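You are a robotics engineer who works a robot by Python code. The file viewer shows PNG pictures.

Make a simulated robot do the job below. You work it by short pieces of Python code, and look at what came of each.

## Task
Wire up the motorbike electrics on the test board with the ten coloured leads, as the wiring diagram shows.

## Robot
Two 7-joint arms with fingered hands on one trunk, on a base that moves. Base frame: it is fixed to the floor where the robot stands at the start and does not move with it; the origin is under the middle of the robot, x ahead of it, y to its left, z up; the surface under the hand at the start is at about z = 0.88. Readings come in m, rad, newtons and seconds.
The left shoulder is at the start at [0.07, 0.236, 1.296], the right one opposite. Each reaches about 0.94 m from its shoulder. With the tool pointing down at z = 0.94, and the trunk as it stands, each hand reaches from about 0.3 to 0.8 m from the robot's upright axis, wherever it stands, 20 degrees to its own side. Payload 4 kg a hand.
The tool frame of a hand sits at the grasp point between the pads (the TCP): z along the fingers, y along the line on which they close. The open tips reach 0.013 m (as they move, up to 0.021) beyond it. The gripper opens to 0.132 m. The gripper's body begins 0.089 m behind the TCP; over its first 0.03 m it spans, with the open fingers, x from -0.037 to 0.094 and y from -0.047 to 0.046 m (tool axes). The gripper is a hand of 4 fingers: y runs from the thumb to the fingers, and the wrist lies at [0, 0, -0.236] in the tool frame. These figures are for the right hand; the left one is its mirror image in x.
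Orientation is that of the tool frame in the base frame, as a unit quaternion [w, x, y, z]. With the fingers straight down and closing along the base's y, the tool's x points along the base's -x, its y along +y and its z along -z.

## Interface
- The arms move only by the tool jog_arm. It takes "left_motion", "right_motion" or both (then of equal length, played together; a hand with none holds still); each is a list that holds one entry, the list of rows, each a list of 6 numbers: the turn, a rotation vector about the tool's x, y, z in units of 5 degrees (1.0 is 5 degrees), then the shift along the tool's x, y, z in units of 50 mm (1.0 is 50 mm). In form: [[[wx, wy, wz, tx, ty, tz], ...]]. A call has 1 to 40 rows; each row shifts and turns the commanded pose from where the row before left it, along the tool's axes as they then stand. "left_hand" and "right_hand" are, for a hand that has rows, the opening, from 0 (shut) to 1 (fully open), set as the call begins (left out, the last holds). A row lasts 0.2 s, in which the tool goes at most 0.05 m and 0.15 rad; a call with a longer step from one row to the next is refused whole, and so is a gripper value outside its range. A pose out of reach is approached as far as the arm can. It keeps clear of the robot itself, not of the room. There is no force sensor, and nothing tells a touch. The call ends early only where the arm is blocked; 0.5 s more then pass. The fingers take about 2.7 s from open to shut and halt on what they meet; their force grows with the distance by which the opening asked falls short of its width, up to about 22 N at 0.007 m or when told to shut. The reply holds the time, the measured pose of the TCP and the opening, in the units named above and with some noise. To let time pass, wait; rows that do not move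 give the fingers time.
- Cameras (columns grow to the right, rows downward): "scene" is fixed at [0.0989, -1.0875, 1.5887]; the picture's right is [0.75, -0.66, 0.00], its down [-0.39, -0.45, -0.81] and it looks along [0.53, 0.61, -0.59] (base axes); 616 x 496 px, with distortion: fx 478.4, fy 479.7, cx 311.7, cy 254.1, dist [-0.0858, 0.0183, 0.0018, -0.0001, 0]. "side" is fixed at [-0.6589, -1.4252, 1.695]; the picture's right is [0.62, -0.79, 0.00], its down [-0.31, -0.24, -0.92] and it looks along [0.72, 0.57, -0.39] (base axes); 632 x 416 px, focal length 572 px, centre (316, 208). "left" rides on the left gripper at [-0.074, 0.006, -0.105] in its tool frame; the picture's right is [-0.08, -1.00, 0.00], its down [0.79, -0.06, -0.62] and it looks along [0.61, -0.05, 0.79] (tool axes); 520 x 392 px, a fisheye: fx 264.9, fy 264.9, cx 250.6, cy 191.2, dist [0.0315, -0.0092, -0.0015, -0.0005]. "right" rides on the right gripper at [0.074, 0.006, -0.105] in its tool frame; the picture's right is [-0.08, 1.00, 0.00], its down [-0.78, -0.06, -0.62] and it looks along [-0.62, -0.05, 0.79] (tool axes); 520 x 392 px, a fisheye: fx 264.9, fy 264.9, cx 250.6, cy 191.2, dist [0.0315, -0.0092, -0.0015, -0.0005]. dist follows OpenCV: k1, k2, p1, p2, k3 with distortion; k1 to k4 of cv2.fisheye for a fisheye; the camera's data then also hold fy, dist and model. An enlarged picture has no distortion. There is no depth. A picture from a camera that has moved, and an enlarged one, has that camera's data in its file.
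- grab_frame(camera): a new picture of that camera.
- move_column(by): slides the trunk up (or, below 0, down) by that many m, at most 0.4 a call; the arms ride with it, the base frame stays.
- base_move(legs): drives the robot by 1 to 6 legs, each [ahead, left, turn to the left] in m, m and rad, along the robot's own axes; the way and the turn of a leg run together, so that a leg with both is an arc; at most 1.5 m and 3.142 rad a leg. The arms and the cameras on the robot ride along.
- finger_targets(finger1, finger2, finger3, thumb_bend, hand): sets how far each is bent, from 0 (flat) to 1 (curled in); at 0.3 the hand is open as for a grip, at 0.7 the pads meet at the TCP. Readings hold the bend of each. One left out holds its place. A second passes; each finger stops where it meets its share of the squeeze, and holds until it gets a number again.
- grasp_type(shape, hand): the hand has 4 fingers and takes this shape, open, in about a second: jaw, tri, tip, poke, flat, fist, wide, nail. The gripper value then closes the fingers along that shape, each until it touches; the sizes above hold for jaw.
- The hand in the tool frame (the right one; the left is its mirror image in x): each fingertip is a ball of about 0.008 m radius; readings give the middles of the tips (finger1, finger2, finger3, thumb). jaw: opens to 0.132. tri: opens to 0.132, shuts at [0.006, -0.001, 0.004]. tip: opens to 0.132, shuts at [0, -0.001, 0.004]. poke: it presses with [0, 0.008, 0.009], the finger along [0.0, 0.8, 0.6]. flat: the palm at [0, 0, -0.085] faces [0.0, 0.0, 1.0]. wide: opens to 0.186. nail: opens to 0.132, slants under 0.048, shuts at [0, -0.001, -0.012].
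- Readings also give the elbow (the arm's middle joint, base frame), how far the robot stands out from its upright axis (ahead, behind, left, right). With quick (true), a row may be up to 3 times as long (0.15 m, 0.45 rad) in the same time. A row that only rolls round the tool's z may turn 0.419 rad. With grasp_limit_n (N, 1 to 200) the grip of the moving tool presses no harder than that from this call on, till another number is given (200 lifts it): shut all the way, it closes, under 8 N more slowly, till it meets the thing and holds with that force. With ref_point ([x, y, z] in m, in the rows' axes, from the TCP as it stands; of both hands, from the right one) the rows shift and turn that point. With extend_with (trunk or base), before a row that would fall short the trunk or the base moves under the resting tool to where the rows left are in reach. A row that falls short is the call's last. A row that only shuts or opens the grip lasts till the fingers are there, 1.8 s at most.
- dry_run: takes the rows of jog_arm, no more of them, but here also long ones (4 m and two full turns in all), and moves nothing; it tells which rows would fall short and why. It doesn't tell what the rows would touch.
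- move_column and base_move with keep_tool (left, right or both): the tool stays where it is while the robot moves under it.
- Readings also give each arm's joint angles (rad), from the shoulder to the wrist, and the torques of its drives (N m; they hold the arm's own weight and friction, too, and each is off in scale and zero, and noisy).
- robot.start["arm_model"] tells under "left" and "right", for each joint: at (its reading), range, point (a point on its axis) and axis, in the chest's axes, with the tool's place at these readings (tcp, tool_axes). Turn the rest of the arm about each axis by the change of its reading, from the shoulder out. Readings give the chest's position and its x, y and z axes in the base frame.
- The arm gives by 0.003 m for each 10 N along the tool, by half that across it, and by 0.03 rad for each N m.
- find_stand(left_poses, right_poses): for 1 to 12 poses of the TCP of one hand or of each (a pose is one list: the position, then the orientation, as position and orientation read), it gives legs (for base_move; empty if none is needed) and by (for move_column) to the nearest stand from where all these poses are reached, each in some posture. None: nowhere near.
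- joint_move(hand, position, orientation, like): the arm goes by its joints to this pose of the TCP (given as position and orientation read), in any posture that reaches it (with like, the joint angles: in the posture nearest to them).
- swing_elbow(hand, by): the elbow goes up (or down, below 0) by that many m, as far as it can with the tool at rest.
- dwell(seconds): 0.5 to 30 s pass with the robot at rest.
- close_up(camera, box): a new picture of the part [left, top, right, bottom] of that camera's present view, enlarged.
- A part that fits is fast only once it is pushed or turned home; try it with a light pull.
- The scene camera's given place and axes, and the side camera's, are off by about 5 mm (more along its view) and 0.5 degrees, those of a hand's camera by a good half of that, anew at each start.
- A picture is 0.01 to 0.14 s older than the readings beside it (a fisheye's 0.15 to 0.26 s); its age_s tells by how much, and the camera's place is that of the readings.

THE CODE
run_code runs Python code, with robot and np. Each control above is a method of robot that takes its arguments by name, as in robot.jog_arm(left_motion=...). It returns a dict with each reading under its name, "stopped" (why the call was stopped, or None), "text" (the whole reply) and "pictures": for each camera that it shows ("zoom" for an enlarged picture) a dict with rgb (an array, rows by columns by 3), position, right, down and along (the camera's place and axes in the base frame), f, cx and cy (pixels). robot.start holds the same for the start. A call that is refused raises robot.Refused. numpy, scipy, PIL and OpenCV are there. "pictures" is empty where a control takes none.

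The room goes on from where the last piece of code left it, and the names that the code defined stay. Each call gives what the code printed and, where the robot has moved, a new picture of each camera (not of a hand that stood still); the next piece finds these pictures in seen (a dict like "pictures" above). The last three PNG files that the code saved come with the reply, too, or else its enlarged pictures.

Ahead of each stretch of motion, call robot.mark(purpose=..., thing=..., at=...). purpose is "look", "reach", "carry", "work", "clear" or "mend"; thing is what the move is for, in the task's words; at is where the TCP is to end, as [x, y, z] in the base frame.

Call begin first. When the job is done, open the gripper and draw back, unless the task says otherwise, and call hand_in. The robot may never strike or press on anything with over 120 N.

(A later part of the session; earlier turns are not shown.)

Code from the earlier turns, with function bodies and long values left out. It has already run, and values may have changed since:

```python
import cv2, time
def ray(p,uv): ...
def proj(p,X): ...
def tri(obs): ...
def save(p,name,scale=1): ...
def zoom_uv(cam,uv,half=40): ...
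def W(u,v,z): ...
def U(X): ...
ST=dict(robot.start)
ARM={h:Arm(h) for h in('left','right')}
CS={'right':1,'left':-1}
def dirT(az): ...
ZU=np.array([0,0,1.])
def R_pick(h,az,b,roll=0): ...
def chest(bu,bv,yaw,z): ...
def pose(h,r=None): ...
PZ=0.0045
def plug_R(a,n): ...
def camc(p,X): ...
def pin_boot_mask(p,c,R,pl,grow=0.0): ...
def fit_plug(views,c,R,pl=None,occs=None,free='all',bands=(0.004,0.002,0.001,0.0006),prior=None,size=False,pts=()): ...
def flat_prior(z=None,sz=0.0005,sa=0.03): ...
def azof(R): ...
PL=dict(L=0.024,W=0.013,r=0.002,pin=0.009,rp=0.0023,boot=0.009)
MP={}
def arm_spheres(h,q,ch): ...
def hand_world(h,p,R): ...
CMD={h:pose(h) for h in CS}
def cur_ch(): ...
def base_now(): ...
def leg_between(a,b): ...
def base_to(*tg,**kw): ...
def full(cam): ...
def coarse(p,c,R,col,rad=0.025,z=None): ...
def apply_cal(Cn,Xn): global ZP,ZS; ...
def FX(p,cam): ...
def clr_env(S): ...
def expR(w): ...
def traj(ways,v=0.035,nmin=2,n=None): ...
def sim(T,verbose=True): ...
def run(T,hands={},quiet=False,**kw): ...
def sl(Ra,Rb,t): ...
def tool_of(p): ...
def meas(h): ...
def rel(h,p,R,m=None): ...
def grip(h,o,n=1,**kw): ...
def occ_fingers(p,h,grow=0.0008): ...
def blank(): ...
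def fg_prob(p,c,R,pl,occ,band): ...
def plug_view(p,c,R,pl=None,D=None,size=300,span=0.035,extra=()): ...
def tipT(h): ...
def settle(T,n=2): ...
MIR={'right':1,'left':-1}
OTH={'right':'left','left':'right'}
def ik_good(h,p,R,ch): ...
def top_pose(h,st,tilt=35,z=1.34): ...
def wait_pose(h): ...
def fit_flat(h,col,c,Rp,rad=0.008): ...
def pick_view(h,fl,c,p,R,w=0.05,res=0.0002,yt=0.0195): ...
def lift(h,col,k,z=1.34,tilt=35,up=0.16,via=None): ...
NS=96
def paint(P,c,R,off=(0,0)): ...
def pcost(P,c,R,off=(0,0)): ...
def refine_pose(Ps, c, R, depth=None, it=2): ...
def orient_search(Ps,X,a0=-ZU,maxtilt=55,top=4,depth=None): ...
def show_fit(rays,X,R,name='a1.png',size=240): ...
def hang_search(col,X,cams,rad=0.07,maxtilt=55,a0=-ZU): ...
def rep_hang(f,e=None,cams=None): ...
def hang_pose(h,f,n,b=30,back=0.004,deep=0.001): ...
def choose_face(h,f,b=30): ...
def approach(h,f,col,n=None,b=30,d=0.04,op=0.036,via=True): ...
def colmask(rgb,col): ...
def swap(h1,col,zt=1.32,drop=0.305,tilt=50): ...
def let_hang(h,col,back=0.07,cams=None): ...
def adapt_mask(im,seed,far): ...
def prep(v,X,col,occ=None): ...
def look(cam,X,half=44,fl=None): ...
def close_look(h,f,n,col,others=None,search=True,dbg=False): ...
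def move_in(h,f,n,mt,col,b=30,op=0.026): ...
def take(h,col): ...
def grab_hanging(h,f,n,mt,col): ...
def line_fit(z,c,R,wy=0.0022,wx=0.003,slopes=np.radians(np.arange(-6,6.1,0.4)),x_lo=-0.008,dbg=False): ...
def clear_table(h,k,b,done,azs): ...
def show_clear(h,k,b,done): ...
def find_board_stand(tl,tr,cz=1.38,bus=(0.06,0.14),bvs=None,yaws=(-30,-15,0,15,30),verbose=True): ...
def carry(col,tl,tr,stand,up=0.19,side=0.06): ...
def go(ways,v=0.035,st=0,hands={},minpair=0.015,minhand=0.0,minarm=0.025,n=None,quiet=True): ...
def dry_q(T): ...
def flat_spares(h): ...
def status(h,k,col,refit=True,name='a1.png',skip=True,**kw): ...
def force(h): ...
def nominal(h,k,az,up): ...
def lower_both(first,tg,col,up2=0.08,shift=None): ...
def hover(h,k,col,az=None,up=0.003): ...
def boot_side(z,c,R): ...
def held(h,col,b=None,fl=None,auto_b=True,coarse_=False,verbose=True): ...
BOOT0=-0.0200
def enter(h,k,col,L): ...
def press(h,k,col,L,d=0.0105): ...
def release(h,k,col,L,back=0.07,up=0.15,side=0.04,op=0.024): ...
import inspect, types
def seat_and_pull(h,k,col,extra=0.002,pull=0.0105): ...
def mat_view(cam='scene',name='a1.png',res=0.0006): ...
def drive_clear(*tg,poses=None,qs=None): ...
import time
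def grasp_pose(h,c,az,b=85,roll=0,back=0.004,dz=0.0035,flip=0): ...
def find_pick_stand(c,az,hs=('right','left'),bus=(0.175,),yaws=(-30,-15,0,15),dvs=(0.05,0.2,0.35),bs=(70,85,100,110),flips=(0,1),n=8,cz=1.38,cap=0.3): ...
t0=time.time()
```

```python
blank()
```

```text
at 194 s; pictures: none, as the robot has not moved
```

```python
def pick_down(h,f,fl,col,b=85,back=0.004,dz=0.003,op=0.02,flip=0):
    pg,Rg=grasp_pose(h,f['c'],azof(f['R']),b=b,roll=0,back=back,dz=dz,flip=flip); tg=rel(h,pg,Rg,tool_of(fl))
    T=settle(traj({h:[(tg[0]+ZU*0.022,tg[1]),tg]},v=0.016)); sim(T,False)
    if not dry_q(T): return None
    r=run(T,hands={h:op/0.132} if abs(ST[h+'_opening']-op)>0.003 else {})
    fl=full(h); pm,Rm=tool_of(fl); z=look(h,f['c'],56,fl); g=fit_plug([z],f['c'],f['R'],prior=flat_prior(ZP,0.001,0.04),bands=(0.002,0.001,0.0005),occs=[occ_fingers(z,h)])
    pin=(pm+Rm@[0,-0.001,PZ]-g['c'])@plug_R(g['R'][:,0],ZU)*1000; print(' pinch in plug axes',np.round(pin,1),g['med'],g['cov'],'tq',ST[h+'_joint torques'])
    save(plug_view(z,g['c'],g['R'],size=360,span=0.035),'a1.png'); return pin
def to_hover(h,col,i,stand,b,flip=0,up=0.06,op=0.026,az=None,via=None,drive=True,mid=None):
    c,Rp=MP[col][i]; az=azof(Rp) if az is None else az; pg,Rg=grasp_pose(h,c,az,b=b,flip=flip)
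    robot.mark(purpose='reach',thing=col+' lead on the mat',at=[float(x) for x in pg])
    if drive:
        legs=([mid] if mid else [])+[stand]
        if not drive_clear(*legs): return None
        base_to(*legs)
    o=OTH[h]; p,R=CMD[h]
    w={h:[(pg+ZU*0.15+(p-pg)*[0.15,0.15,0],sl(R,Rg,0.8)) if via is None else via,(pg+ZU*up,Rg)],o:[wait_pose(o)]}
    return go(w,st=2,hands={h:op/0.132,o:0.036/0.132},quiet=False)
r=to_hover('left','black',1,(0.17,-0.08,-8),105,az=143)
if r is not None:
    f,z,fl=fit_flat('left','black',*MP['black'][1]); pg,Rg=grasp_pose('left',f['c'],azof(f['R']),b=105)
    save(np.hstack([plug_view(z,f['c'],f['R'],size=500,span=0.035),cv2.resize(pick_view('left',fl,f['c'],pg,Rg),(500,500))]),'a1.png')
```

```text
drive clearance 0.058 max base u 0.17
base [ 0.177 -0.081 -7.977] None t 196.5
 sim left jm,arm,hand,err [0.339 0.052 0.069 0.   ] [ 1.43  0.82 -1.69  1.51 -1.08 -0.13  0.16]
 sim right jm,arm,hand,err [0.182 0.133 0.07  0.   ] [ 1.31  1.35 -1.44  2.33 -1.   -0.25  0.18]
 sim rows 12 pair 0.177
 ran left t 199.6 err [ 0.2 -0.2  0.3] 0.19 open 0.0253 q [ 1.69  0.76 -2.12  1.56 -0.85  0.02  0.3 ]
 ran right t 199.6 err [ 0.8 -0.4  0.4] 0.27 open 0.0346 q [ 1.59  1.35 -1.77  2.33 -0.92 -0.24  0.19]
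 flat [0.8259 0.1041 0.8974] az 142.1 pitch -1.1 [0.14] [0.27]
at 200 s; pictures: scene, right, left, side, a1.png
```

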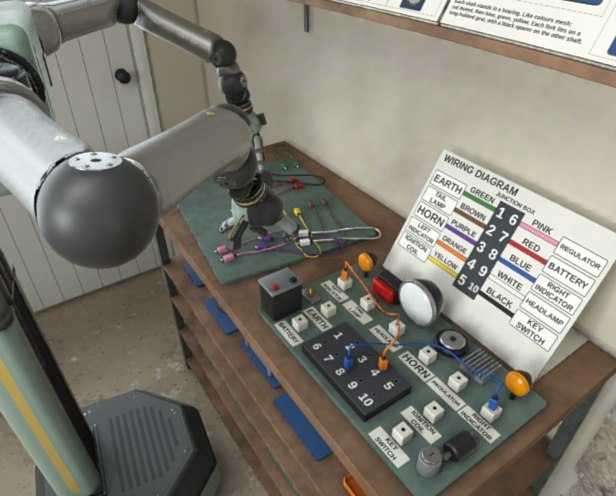

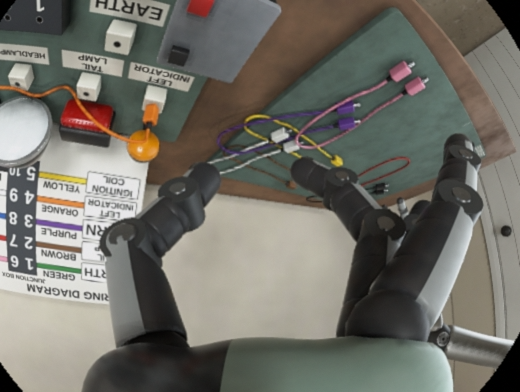

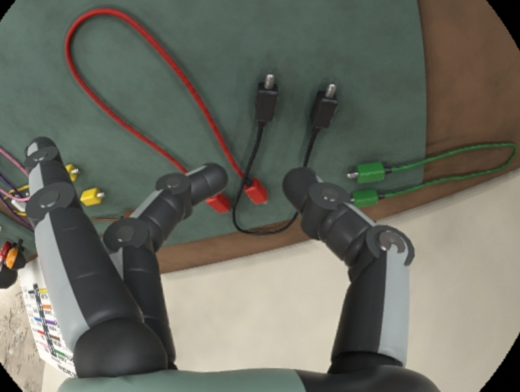

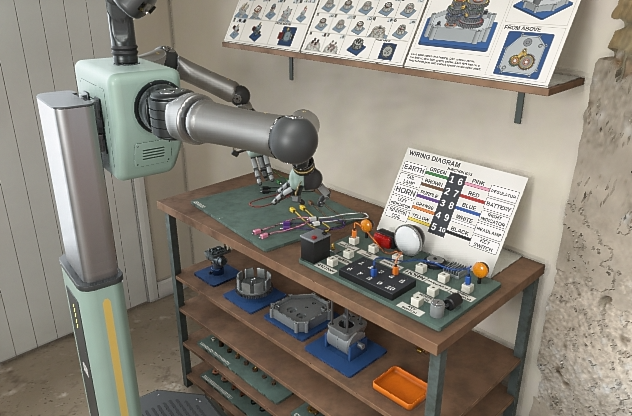

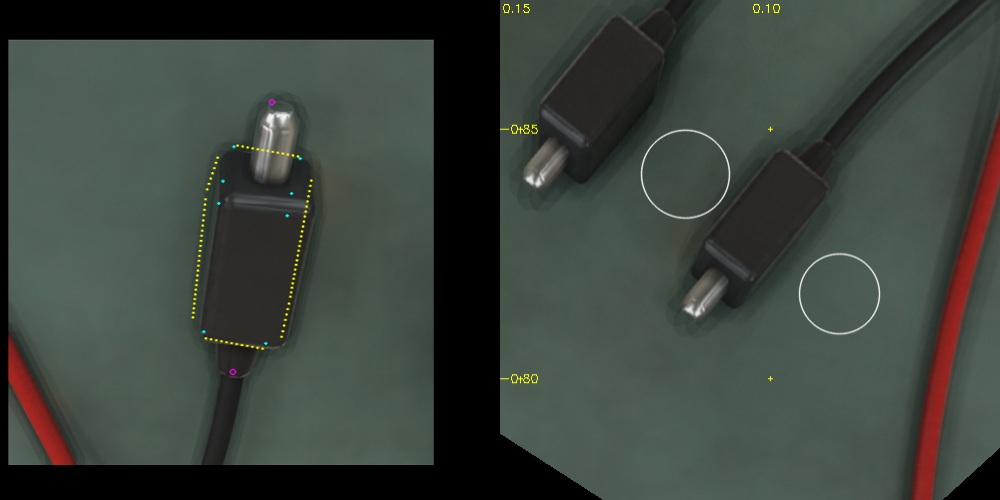

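```python
u0=proj(z,f['c']); print(z['rgb'][int(u0[1]),int(u0[0])], z['rgb'][int(u0[1]),int(u0[0])+120], z['rgb'].shape)
g=f
for i in range(3):
    g=fit_plug([z],g['c'],g['R'],prior=flat_prior(ZP,0.0007,0.04),bands=(0.003,0.002,0.001,0.0005)); print(np.round(U(g['c']),4),azof(g['R']),g['med'],g['cov'])
Pf,pb=fg_prob(z,g['c'],g['R'],PL,np.zeros(z['rgb'].shape[:2],np.uint8),8)
m=colmask(z['rgb'],'black')
save(np.hstack([plug_view(z,g['c'],g['R'],size=392,span=0.03),np.dstack([Pf*255]*3).astype(np.uint8)[:392,:520],np.dstack([m*255]*3).astype(np.uint8)[:392,:520]]),'a1.png')
```

```text
[44 42 41] [66 76 67] (520, 520, 3)
[0.8268 0.1043 0.8966] 141.6218845369609 [0.46] [0.28]
[0.8253 0.1037 0.8969] 135.6675471078038 [0.1] [0.15]
[0.8258 0.1054 0.8979] 138.97370502832646 [0.39] [0.52]
at 200 s; pictures: a1.png
```

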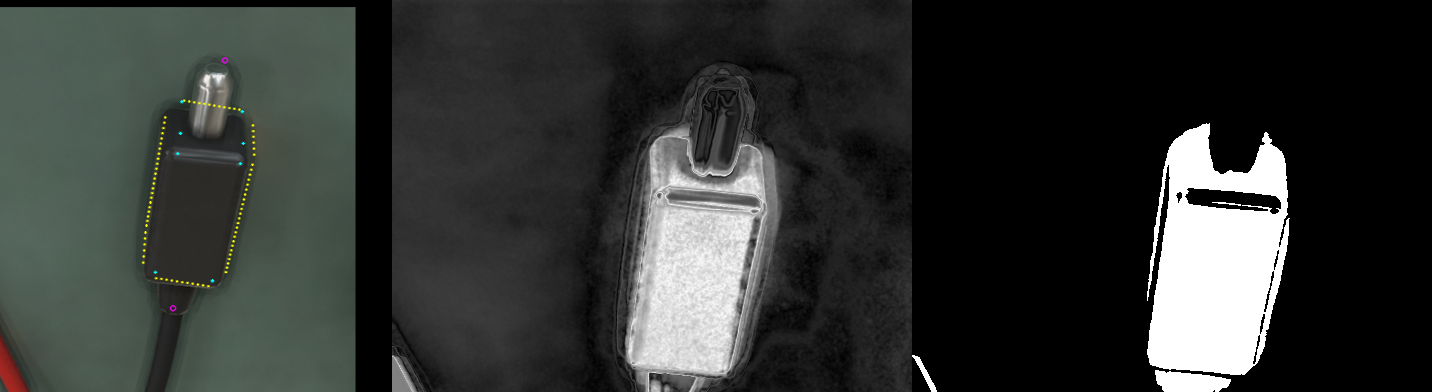

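```python
fg_prob0=fg_prob; FGM={'m':None}
def black_on_mat(rgb):
    g=np.log(cv2.GaussianBlur(rgb.astype(np.float32),(0,0),1.2)+3); gr=g[...,1]-0.5*(g[...,0]+g[...,2])
    return (np.clip(0.5+(0.052-gr)/0.09,0,1)*np.clip((0.25-np.abs(g[...,0]-g[...,2]))/0.06,0,1)*np.clip((np.log(120)-g[...,1])/0.2,0,1)).astype(np.float32)
def fg_prob(p,c,R,pl,occ,band):
    if FGM['m']=='black': return black_on_mat(p['rgb']),pin_boot_mask(p,c,R,pl,0.0007)
    return fg_prob0(p,c,R,pl,occ,band)
FGM['m']='black'; g=f
for i in range(2):
    g=fit_plug([z],g['c'],g['R'],prior=flat_prior(ZP,0.0007,0.04),bands=(0.003,0.002,0.001,0.0005)); print(np.round(U(g['c']),4),azof(g['R']),g['med'],g['cov'])
Pf=black_on_mat(z['rgb'])
save(np.hstack([plug_view(z,g['c'],g['R'],size=520,span=0.03),np.dstack([Pf*255]*3).astype(np.uint8)]),'a1.png')
```

```text
[0.8272 0.1035 0.896 ] 140.82016148876022 [0.42] [0.45]
[0.8281 0.1032 0.8945] 140.0779272024218 [1.19] [0.71]
at 200 s; pictures: a1.png
```

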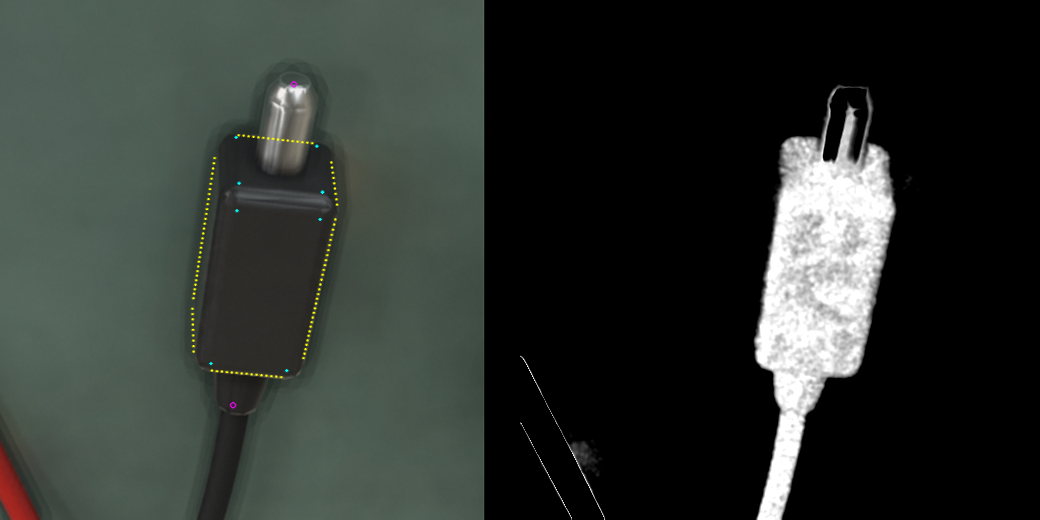

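```python
fl=full('left'); ims=[]
for col,i in (('black',1),('black',0),('green',0),('red',0)):
    FGM['m']='black' if col=='black' else None
    c,Rp=MP[col][i]; z=look('left',c,44,fl); c1,_=coarse(z,c,Rp,col,0.012,z=ZP); g=dict(c=c1,R=Rp)
    for it in range(2): g=fit_plug([z],g['c'],g['R'],prior=flat_prior(None,0.0007,0.03),bands=(0.002,0.001,0.0005))
    print(col,i,np.round(U(g['c']),4),round(azof(g['R']),1),g['med'],g['cov'],np.round(g['sd'],1),'dist',round(np.linalg.norm(g['c']-z['position']),4)); ims.append(plug_view(z,g['c'],g['R'],size=380,span=0.03))
print(U(fl['position']),fl.get('age_s'),U(pose('left')[0]))
save(np.hstack(ims),'a1.png')
```

```text
black 1 [0.8331 0.1012 0.8857] 140.3 [0.49] [0.74] [0.6 0.4 1.3 1.2 1.  0.2] dist 0.1906
black 0 [0.8543 0.1344 0.8939] 139.8 [0.37] [0.48] [0.7 0.1 0.9 0.9 1.1 0.5] dist 0.1895
green 0 [0.9435 0.1481 0.8909] -108.6 [0.16] [0.75] [0.7 0.1 0.6 1.3 1.4 1.6] dist 0.2546
red 0 [0.9086 0.0455 0.8944] -5.0 [0.1] [0.77] [0.6 0.5 0.5 0.7 0.7 0.4] dist 0.2491
[0.7404 0.1516 1.0444] 0.215 [0.8272 0.0963 0.9651]
at 200 s; pictures: a1.png
```

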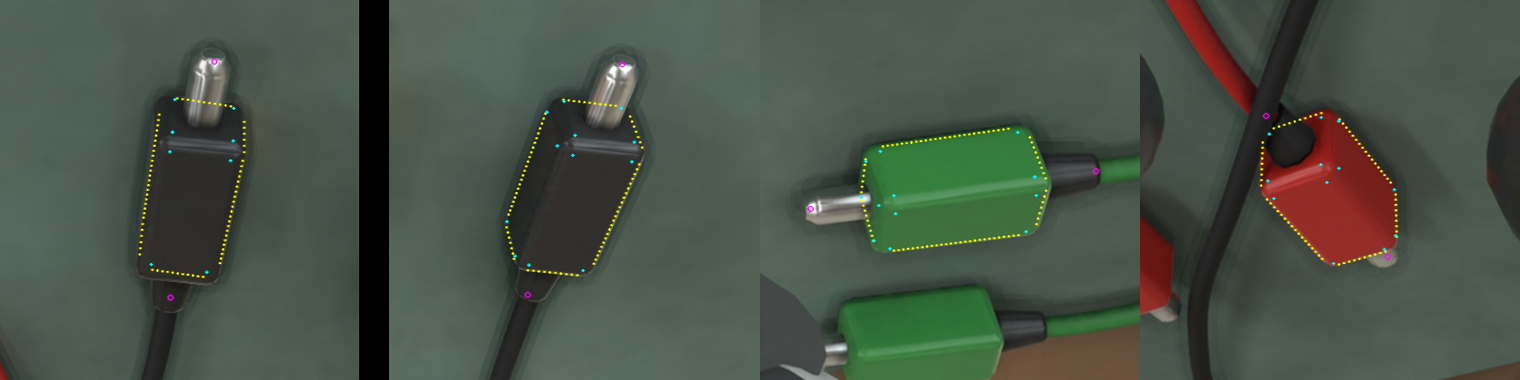

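```python
FGM['m']='black'; c,Rp=MP['black'][1]; z=look('left',c,44,fl); g=dict(c=W(0.827,0.1035,ZP),R=plug_R(dirT(140.5),ZU))
g=fit_plug([z],g['c'],g['R'],prior=flat_prior(ZP,0.0001,0.01),bands=(0.002,0.001)); print(np.round(U(g['c']),4),round(azof(g['R']),1),g['med'],g['cov'])
pin=pick_down('left',g,fl,'black',b=105)
```

```text
[0.827  0.1039 0.8969] 142.9 [2.59] [0.71]
 ran left t 201.5 err [-0.4  1.1  2.2] 0.41 open 0.0198 q [ 1.56  0.72 -2.13  1.44 -0.75 -0.01  0.24]
 pinch in plug axes [-2.9 -1.6  4.2] [0.32] [0.46] tq [19.05, -1.27, 8.34, 0.57, 0.82, -0.16, -0.11]
at 202 s; pictures: scene, left, side, a1.png
```

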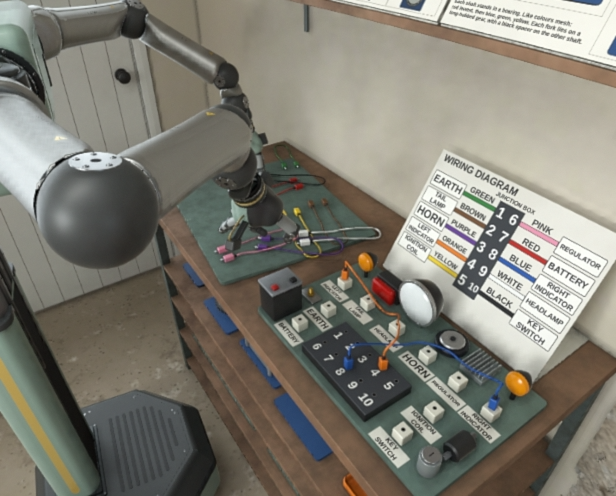

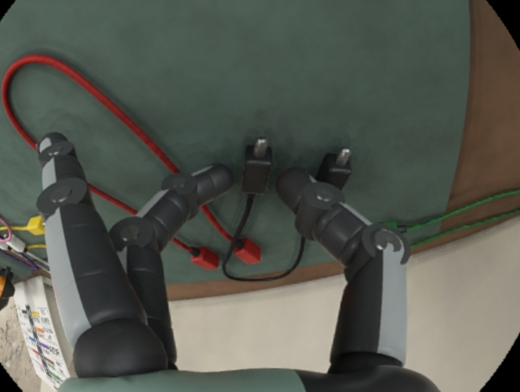

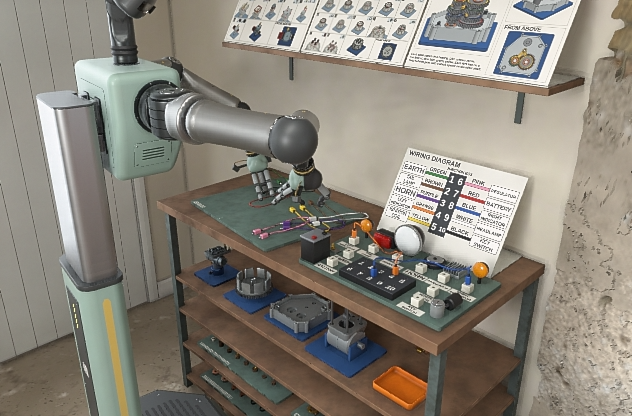

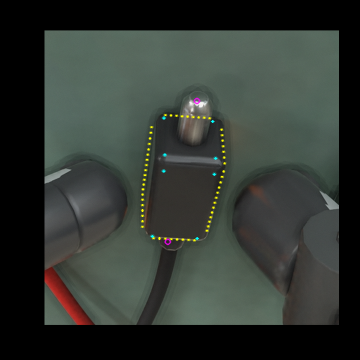

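```python
def close_on(h,dz=0.0):
    p,R=CMD[h]
    if dz>0.0004: run({h:[(p-ZU*dz,R)]},quiet=True)
    r=grip(h,0.0); z=look(h,pose(h)[0],70); save(z,'a1.png'); return r[h+'_opening']
o=close_on('left',0.0015)
```

```text
grip left t 202.8 open 0.0107 [0.05, 0.67, 0.02, 0.66] [-0.0002, 0.0119, 0.0061] [-0.0007, -0.0173, 0.0044]
at 203 s; pictures: scene, left, side, a1.png
```

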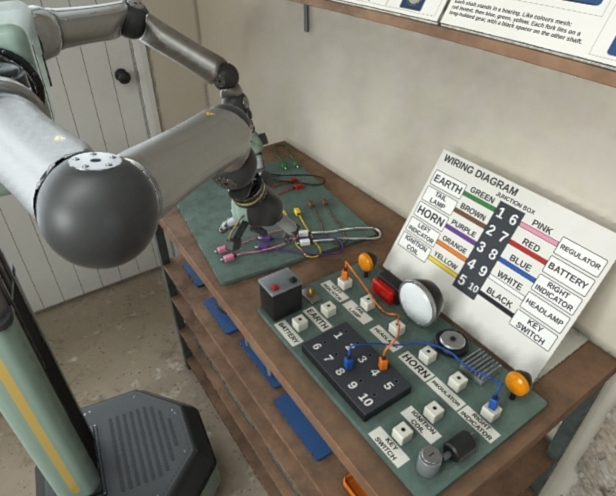

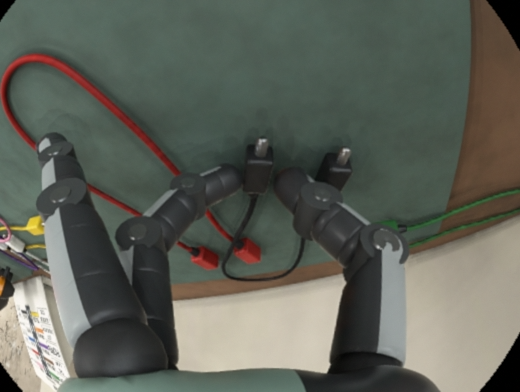

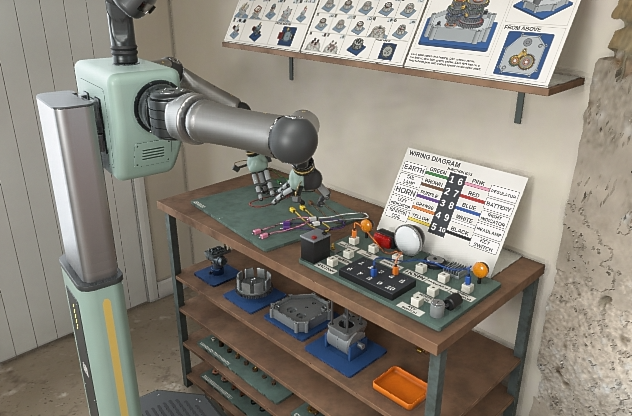

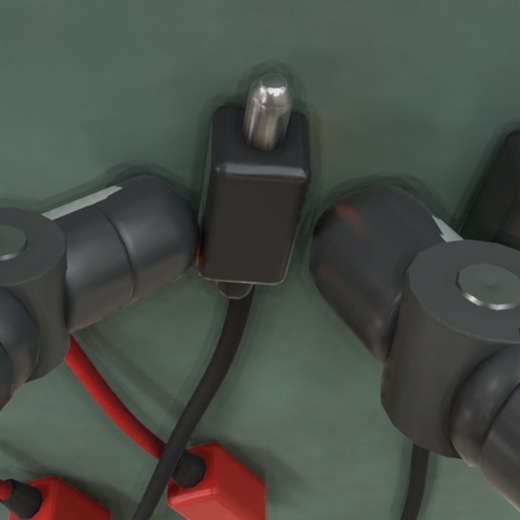

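```python
FGM['m']=None
lift('left','black','10',z=1.355)
pm,Rm=meas('left'); print(U(pm))
X=pm-ZU*0.385
ims=[look(c,X,60 if c not in CS else 120)['rgb'] for c in ('scene','side','right','left')]
save(np.hstack([cv2.resize(x,(int(x.shape[1]*400/x.shape[0]),400)) for x in ims]),'a1.png')
```

```text
sim left jm,arm,hand,err [0.284 0.084 0.013 0.   ] [ 2.26  0.83 -1.62  2.1  -1.15  0.34  0.62]
 sim rows 20 pair 0.274
 dry: every row is in reach
 ran left t 207.8 err [-2.7 -2.   0.4] 0.34 open 0.0091 q [ 2.31  0.84 -1.66  2.12 -1.12  0.35  0.64]
left 210.4 0.0091 tip [0.15, 0.69, 0.16, 0.66] [[-0.0241, 0.0887, -0.001], [-0.0004, 0.0095, 0.0047], [0.0235, 0.087, 0.0], [0.0, -0.0146, 0.0032]]
[ 0.6805 -0.0728  1.3549]
at 212 s; pictures: scene, left, side, a1.png
```

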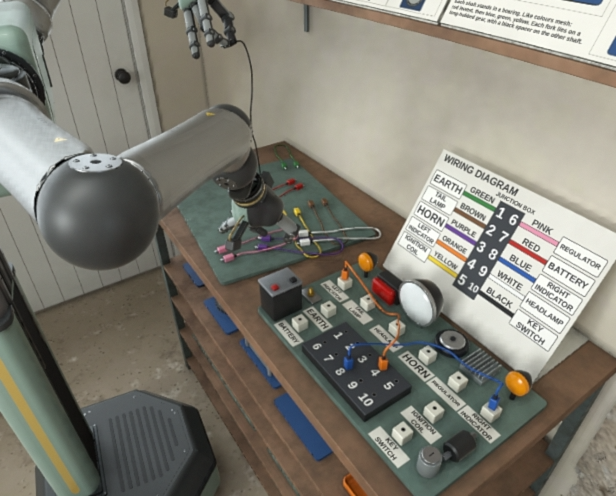

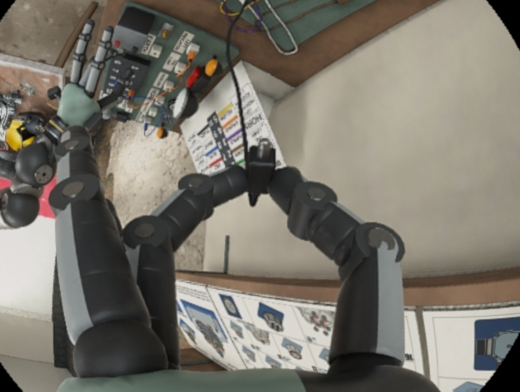

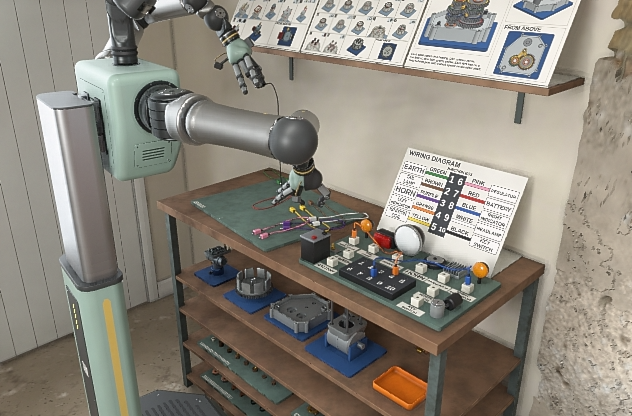

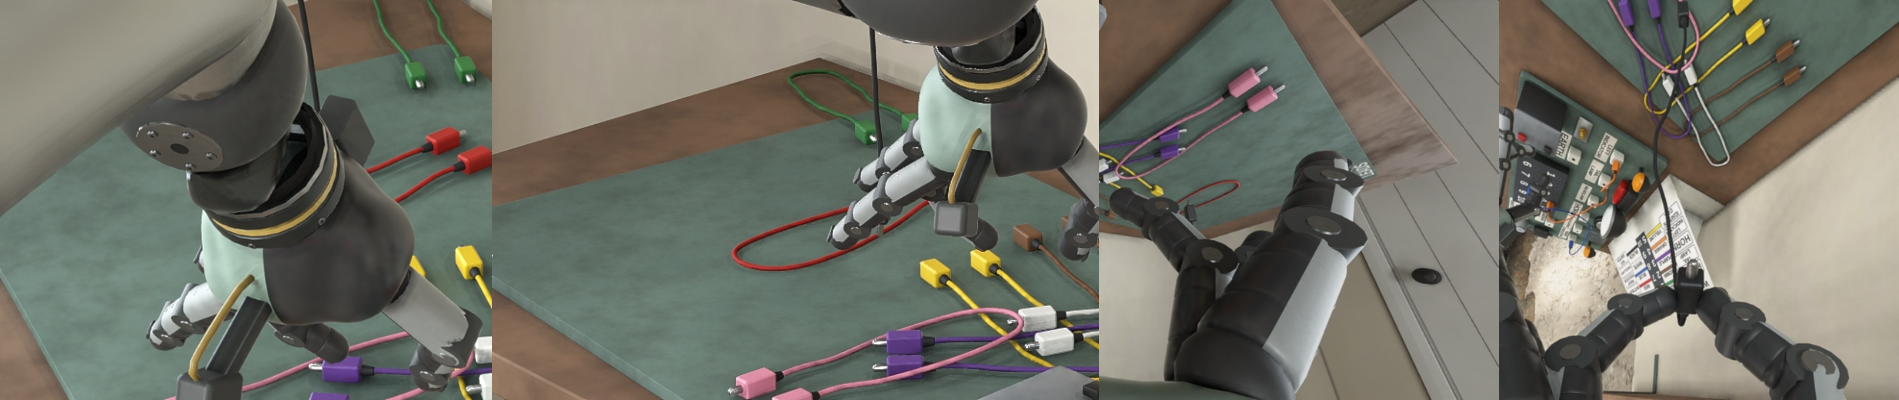

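```python
zl=zoom_uv('left',(245,10),40); zl=FX(zl,'left'); fr=full('right'); print(proj(fr,X)); zr=look('right',X+W(0.02,-0.03,-0.02),45,fr); zs=look('side',X+W(0.02,-0.03,-0.0),25)
save(np.hstack([cv2.resize(x['rgb'],(int(x['rgb'].shape[1]*520/x['rgb'].shape[0]),520)) for x in (zl,zr,zs)]),'a1.png'); print(zl['rgb'].shape,zr['rgb'].shape,zs['rgb'].shape)
```

```text
[401.0935 179.143 ]
(520, 520, 3) (520, 520, 3) (416, 632, 3)
at 212 s; pictures: a1.png
```

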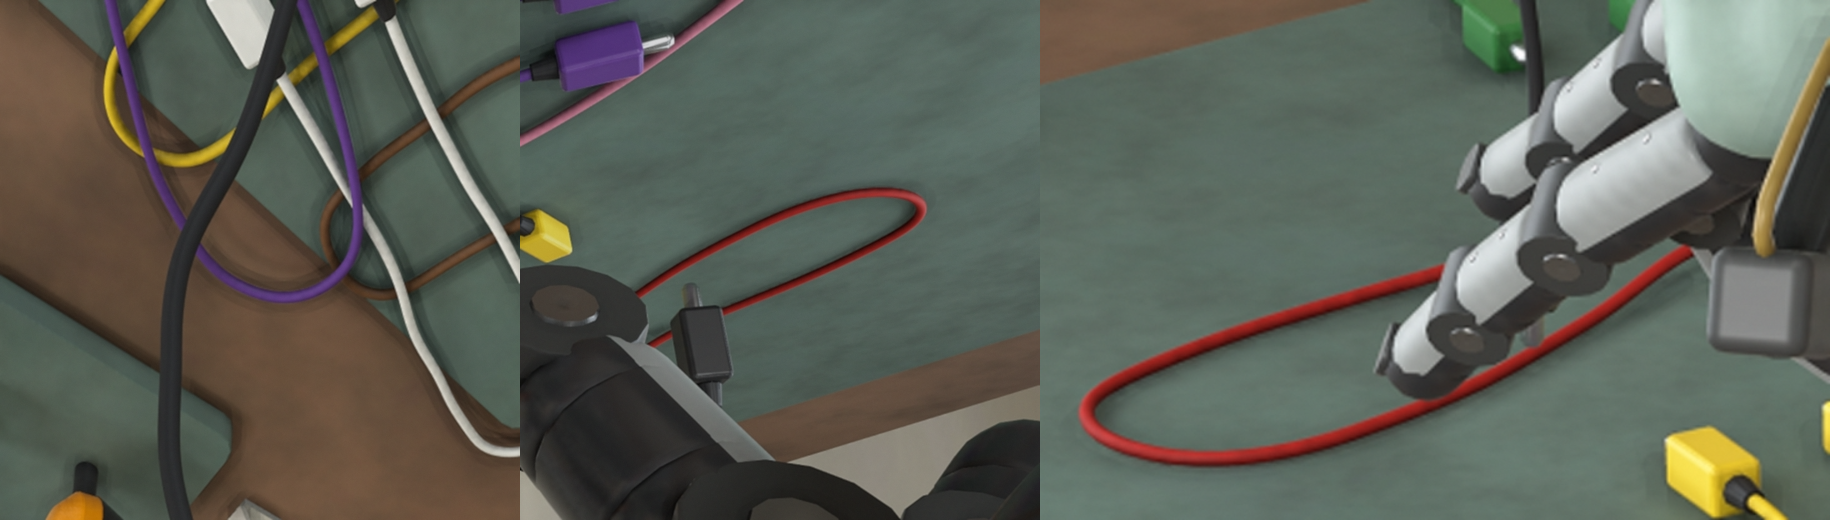

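```python
Xt,e=tri([(zr,(171,284)),(zs,((1533-1040)/1.25,346/1.25))]); print(U(Xt),e)
Xc=zr['position']+ray(zr,(183,343))*np.linalg.norm(Xt+ZU*0.021-zr['position']); a=(Xt-Xc)/np.linalg.norm(Xt-Xc); print(U(Xc),U(a))
zl=look('left',Xc,60); zr2=look('right',Xc,30,fr)
ims=[]
for rl in (0,25,50,70): ims.append(plug_view(zr2,Xc,plug_R(a,dirT(rl)),size=260,span=0.028))
ims.append(plug_view(zl,Xc,plug_R(a,dirT(0)),size=260,span=0.035))
save(np.hstack(ims),'a1.png')
```

```text
[ 0.7055 -0.1295  0.9576] [0.56, 0.56]
[ 0.7059 -0.1298  0.9785] [-0.0172  0.0142 -0.9998]
at 212 s; pictures: a1.png
```

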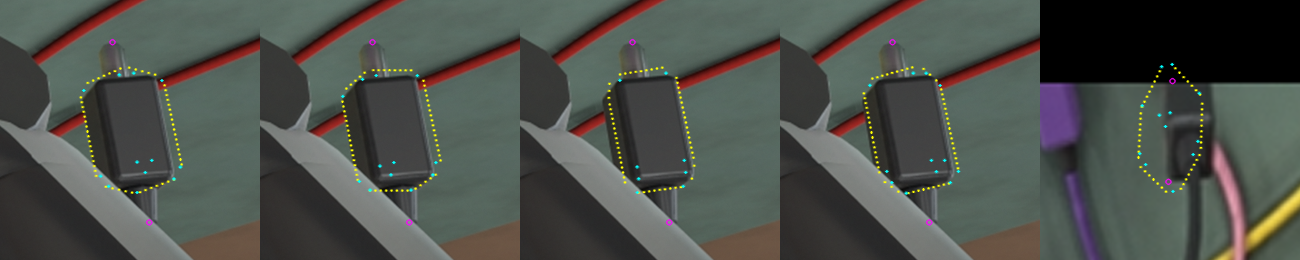

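```python
def look(cam,X,half=44,fl=None):
    fl=fl or full(cam); u=proj(fl,X)
    if cam in CS:
        need=0.030*265/np.linalg.norm(X-fl['position']); over=max(need-u[1],u[1]+need-392,0)
        if over>0: half=min(170,max(half,over/0.2))
    return FX(zoom_uv(cam,u,half),cam)
fll=full('left'); print(proj(fll,Xc)); zl=look('left',Xc,60); print(zl['f'],proj(zl,Xc))
zr2=look('right',Xc,30,fr)
Ps=[prep(zr2,Xc,'black'),prep(zl,Xc,'black')]
save(np.hstack([plug_view(zl,Xc,plug_R(a,dirT(50)),size=400,span=0.035)]+[cv2.resize((np.dstack([P['cm'],P['cm'],P['dk']])*255).astype(np.uint8),(400,400)) for P in Ps]),'a1.png')
for t in (35,20,10,5):
    for zz in (1.33,1.355): print(t,zz,[ (round(x[0],2),None if x[1] is None else np.round(x[1],1)) for x in [ik_good('left',*top_pose('left',base_now(),t,zz),cur_ch())]])
```

```text
[252.6495 -40.6727]
281.3 [257.4896  39.3772]
35 1.33 [(np.float64(0.31), array([ 2.2,  0.9, -1.6,  2.1, -1.2,  0.3,  0.6]))]
35 1.355 [(np.float64(0.3), array([ 2.2,  0.8, -1.6,  2.1, -1.2,  0.3,  0.6]))]
20 1.33 [(np.float64(0.25), array([ 2.4,  0.6, -1.8,  1.9, -1.2,  0.5,  0.6]))]
20 1.355 [(np.float64(0.26), array([ 2.4,  0.6, -1.8,  1.9, -1.2,  0.6,  0.6]))]
10 1.33 [(np.float64(0.24), array([ 2.5,  0.4, -2. ,  1.8, -1.2,  0.7,  0.5]))]
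10 1.355 [(np.float64(0.23), array([ 2.5,  0.4, -2. ,  1.7, -1.2,  0.8,  0.5]))]
5 1.33 [(np.float64(0.23), array([ 2.5,  0.3, -2. ,  1.7, -1.2,  0.8,  0.5]))]
5 1.355 [(np.float64(0.21), array([ 2.5,  0.3, -2.1,  1.7, -1.3,  0.9,  0.4]))]
at 212 s; pictures: a1.png
```

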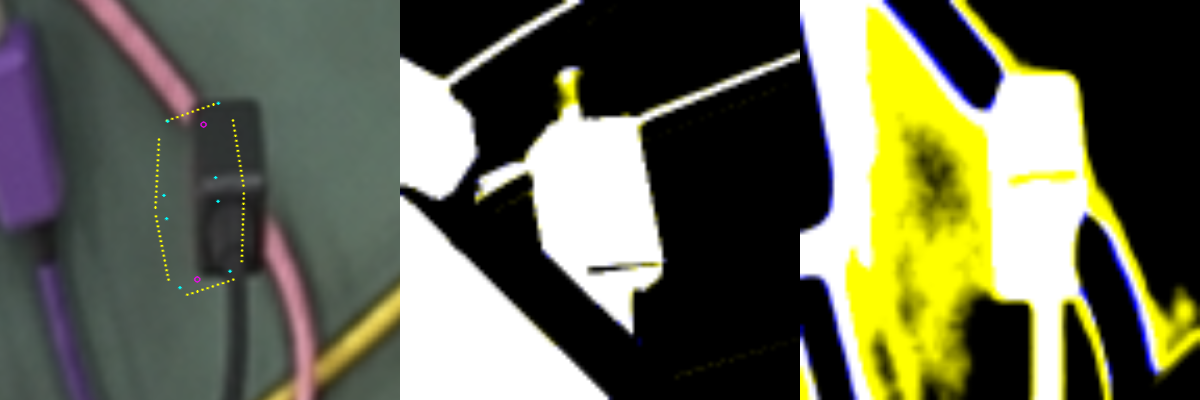

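```python
prep0=prep
def prep(v,X,col,occ=None):
    P=prep0(v,X,col,occ)
    if col=='black':
        M=P['M'].copy(); M[:,2]+=0.25; im=cv2.GaussianBlur(cv2.warpAffine(v['rgb'],M*2,(NS*2,NS*2),flags=cv2.INTER_LINEAR,borderMode=cv2.BORDER_REPLICATE).astype(np.float32),(0,0),0.7)
        V=im.max(2); S=(V-im.min(2))/(V+1); yy,xx=np.mgrid[:NS*2,:NS*2]; rr=np.hypot(xx-NS,yy-NS)*0.056/(2*NS)
        Vs=np.median(V[rr<0.004]); far=V[(rr>0.012)&(rr<0.024)&(V>Vs*1.3)]; Vb=np.median(far) if len(far)>50 else Vs*1.6; thr=Vs+min(0.55*(Vb-Vs),28)
        cm=np.clip((thr-V)/(0.5*(thr-Vs))+0.5,0,1)*np.clip((0.36-S)/0.1,0,1); cm=cv2.morphologyEx(cm.astype(np.float32),cv2.MORPH_CLOSE,np.ones((5,5),np.uint8))
        P['cm']=cv2.resize(cm,(NS,NS),interpolation=cv2.INTER_AREA)
    return P
def fit_views(vs,col,X,occs=None,a0=-ZU,maxtilt=40,dbg=True):
    # vs: list of (view, pixel of the plug's middle)
    X,e=tri(vs); Ps=[]
    for i,(v,u) in enumerate(vs):
        d=ray(v,u); Ps.append(prep(dict(v,position=X-d*((X-v['position'])@d)),X,col,None if occs is None else occs[i]))
    cost,R,rays,_=orient_search(Ps,X,a0,maxtilt); rays=[(v,u) for (v,_),(_,u) in zip(vs,rays)]; X,e=tri(rays); f=dict(c=X,R=R,rays=rays)
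    rep_hang(f,e,[v['cam'] for v,_ in vs]); show_fit(rays,X,R,size=300)
    if dbg: save(np.hstack([cv2.resize((np.dstack([P['cm'],P['cm'],P['w']*0.3])*255).astype(np.uint8),(200,200)) for P in Ps]),'a3.png')
    return f
def pv2px(v,X,xy,size,span):
    u0=proj(v,X); sc=size/(2*span*v['f']/camc(v,X)[2]); return u0+(np.array(xy,float)-size/2)/sc
occ=np.zeros((520,520),np.uint8); poly=np.int32([pv2px(zr2,Xc,q,260,0.028) for q in [(0,0),(60,60),(55,122),(120,180),(205,262),(0,300),(-50,100)]]); cv2.fillPoly(occ,[poly],1)
f=fit_views([(zr2,proj(zr2,Xc)),(zl,pv2px(zl,Xc,(229,188),400,0.035))],'black',Xc,occs=[occ,None])
```

```text
cands [(1397, 6, 38), (1399, 6, 38), (1399, 6, 38), (1553, 7, 64)]
 hang [ 0.7095 -0.1264  0.9777] ['right', 'left'] [0.08, 0.08] tilt 5.7 toward -171 n az 37.9
at 212 s; pictures: a1.png, a3.png
```

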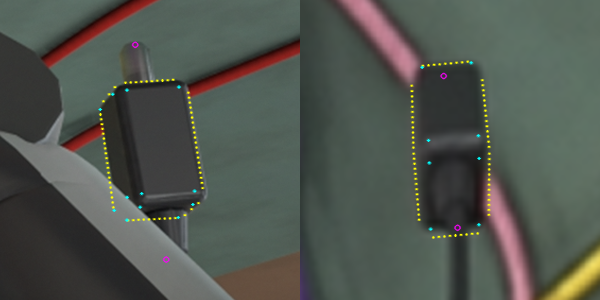

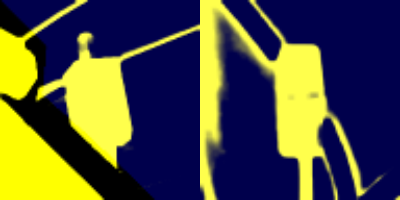

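```python
colmask0=colmask
def colmask(rgb,col):
    if col=='black':
        g=cv2.GaussianBlur(rgb.astype(np.float32),(0,0),0.8); V=g.max(2); S=(V-g.min(2))/(V+4)
        m=((V<72)&(S<0.24)&((V<52)|(g[...,1]-0.5*(g[...,0]+g[...,2])<0.075*V))).astype(np.uint8)
        return cv2.morphologyEx(m,cv2.MORPH_CLOSE,np.ones((7,7),np.uint8)).astype(np.float32)
    return colmask0(rgb,col)
n=approach('right',f,'black')
f2,mt=close_look('right',f,n,'black',others=('left',),dbg=True)
```

```text
faces [(np.float64(0.39291725133385674), 38, np.float64(0.48), np.float64(0.092), np.float64(0.089)), (np.float64(-1.0736538800271918), -52, np.float64(0.03), np.float64(-0.032), np.float64(0.083))]
 sim right jm,arm,hand,err [0.189 0.224 0.067 0.   ] [ 1.4   0.51 -1.68  1.91 -1.03 -0.39  0.48]
 sim rows 13 pair 0.102
 dry: every row is in reach
 ran right t 215.9 err [ 0.7 -0.5 -0.1] 0.11 open 0.0346 q [ 1.49  0.5  -1.79  1.94 -0.95 -0.36  0.54]
 hang [ 0.7114 -0.1228  0.9778] ['right'] [184.4] tilt 9.2 toward -155 n az 37.4
 depth 182.4 sd 4.0
at 216 s; pictures: scene, right, side, a1.png, a3.png
```

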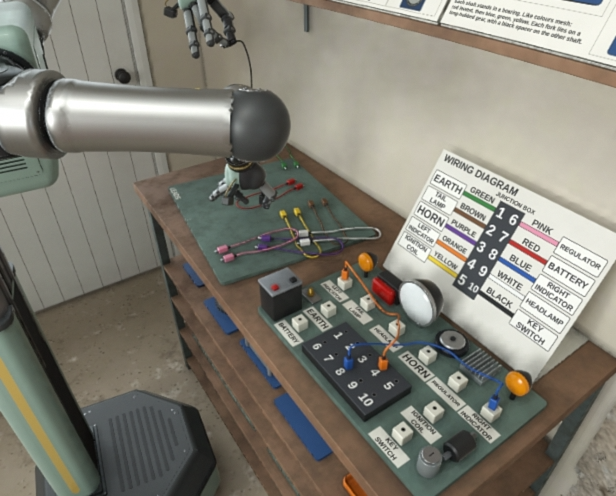

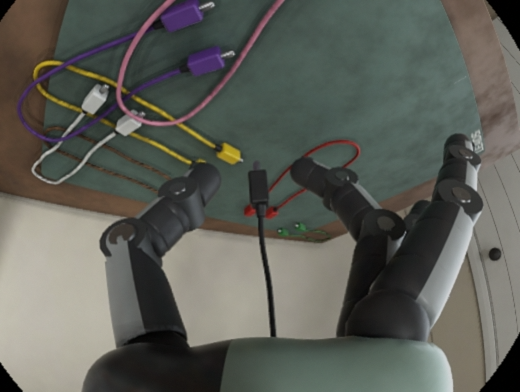

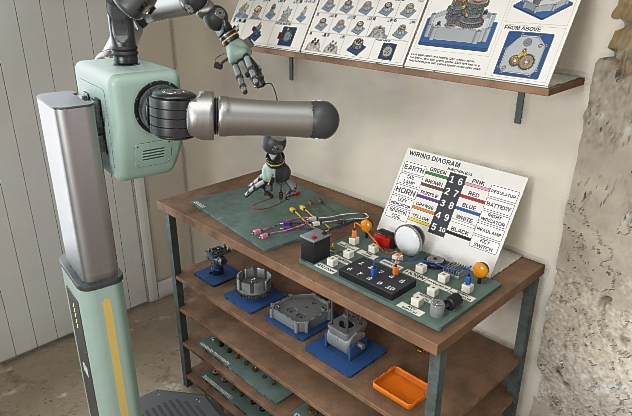

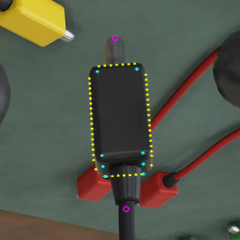

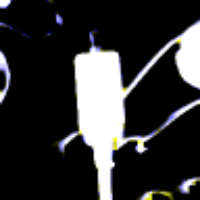

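```python
def patch_fn(name,old,new):
    src=SRC.get(name) or inspect.getsource(globals()[name]); assert old in src,'no match'; src=src.replace(old,new); SRC[name]=src; exec(src,globals())
SRC={}
patch_fn('close_look',"-14<u[1]<SZ[cam][1]","(-62 if cam in CS else 0)<u[1]<SZ[cam][1]")
patch_fn('hang_search',"-20<u[1]<H_+20","(-62 if cam in CS else 0)<u[1]<H_+20")
f2,mt=close_look('right',f,n,'black',others=('left',),dbg=True)
```

```text
hang [ 0.7115 -0.1224  0.9776] ['right', 'left'] [184.2 182.8] tilt 5.0 toward -173 n az 39.9
 depth 182.7 sd 1.3
at 216 s; pictures: a1.png, a3.png
```

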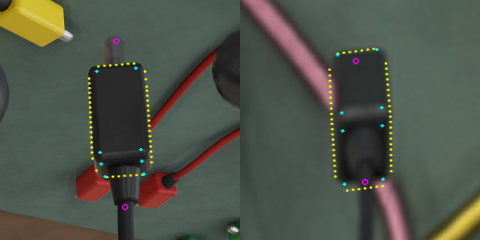

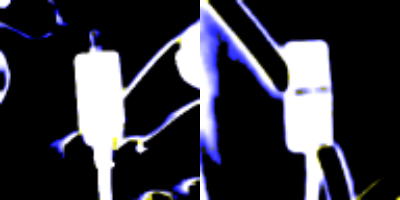

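```python
pin=move_in('right',f2,n,mt,'black')
```

```text
dry: every row is in reach
 ran right t 217.7 err [ 0.6 -1.2  1.1] 0.27 open 0.0268 q [ 1.48  0.41 -1.8   1.79 -0.9  -0.32  0.46]
 hang [ 0.7098 -0.1227  0.9774] ['right', 'scene', 'side'] [141.3 139.2 138.3] tilt 4.7 toward -167 n az 38.9
 depth 139.1 sd 2.4
 pinch in plug axes [-3.4  2.6 -1.9] by last look [-3.   1.7 -0.5]
at 218 s; pictures: scene, right, side, a1.png
```

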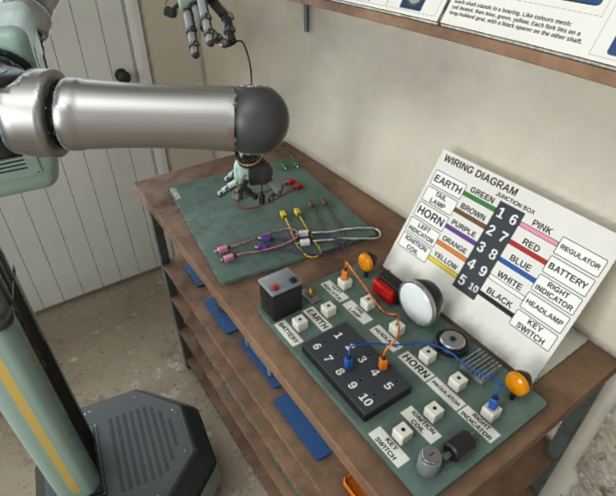

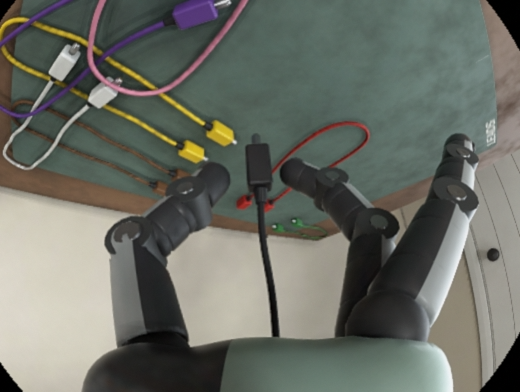

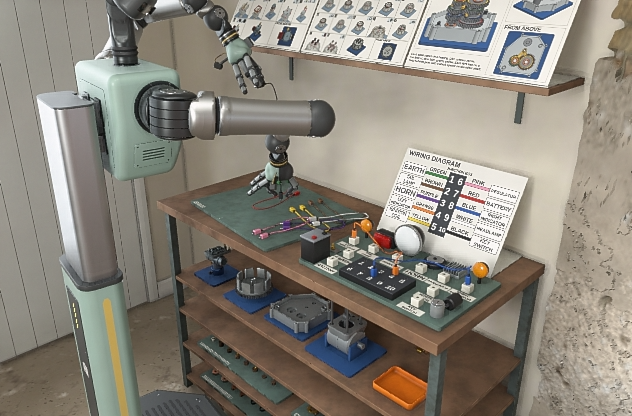

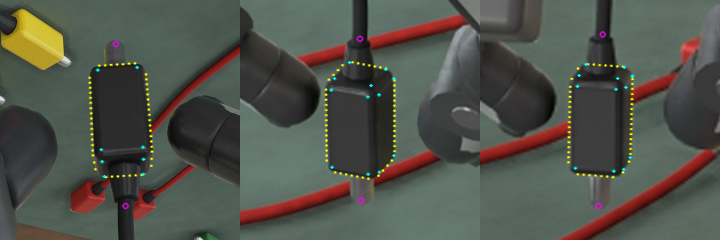

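```python
ok=take('right','black')
```

```text
grip right t 219.0 open 0.01 [0.05, 0.69, 0.05, 0.66] [-0.0003, 0.0101, 0.004] [-0.0011, -0.015, 0.0036]
 held right b 29.9 side -0.5 pinch [-3.6 -0.9  0.4] tip [11.9 -2.1 26. ] dd 2.3 q [4.0, 4.3, 4.1] 0.6 0.9
at 219 s; pictures: scene, right, side, a2.png
```

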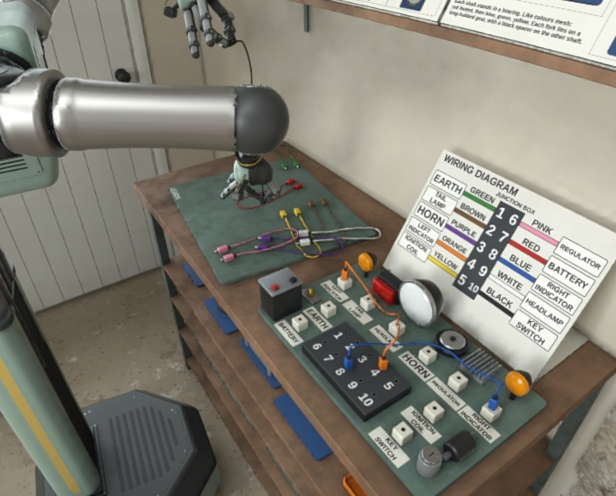

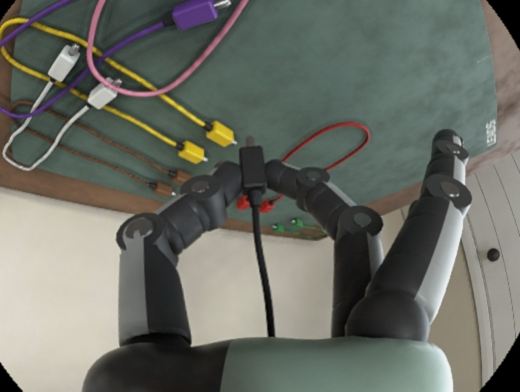

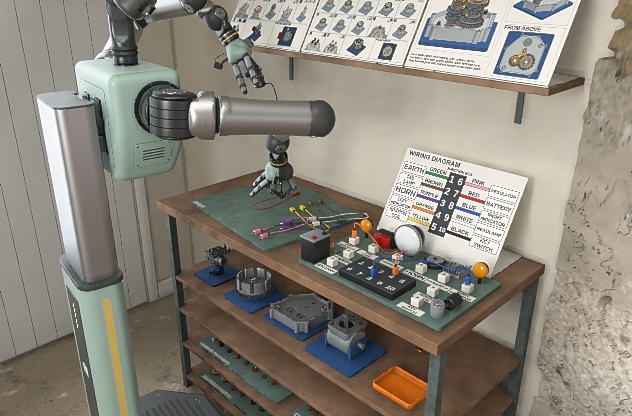

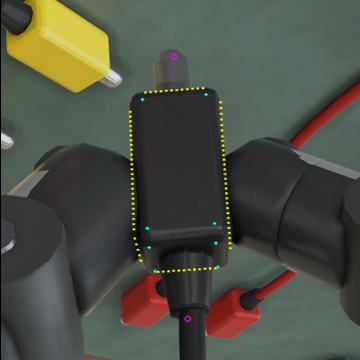

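```python
patch_fn('swap',"tilt=50):","tilt=50,tt=12):"); patch_fn('swap',"st[2]-50*m,20))","st[2]-50*m,tt))")
ok=swap('left','black',tilt=62)
print(ok)
```

```text
sim right jm,arm,hand,err [0.257 0.182 0.092 0.   ] [ 2.41  0.44 -1.91  1.82 -1.2   0.64  0.58]
 sim left jm,arm,hand,err [0.2   0.193 0.095 0.   ] [ 0.79  0.79 -1.37  2.03 -0.19 -0.43 -0.53]
 sim rows 17 pair 0.057
 span 0.365 0.376
 dry: every row is in reach
 ran right t 223.8 err [-0.1  0.  -0.7] 0.06 open 0.0098 q [ 2.42  0.44 -1.91  1.83 -1.2   0.63  0.59]
 ran left t 223.8 err [-0.4 -1.1 -1. ] 0.18 open 0.0092 q [ 1.28  0.74 -2.02  2.03  0.15 -0.42 -0.32]
True
at 224 s; pictures: scene, right, left, side
```

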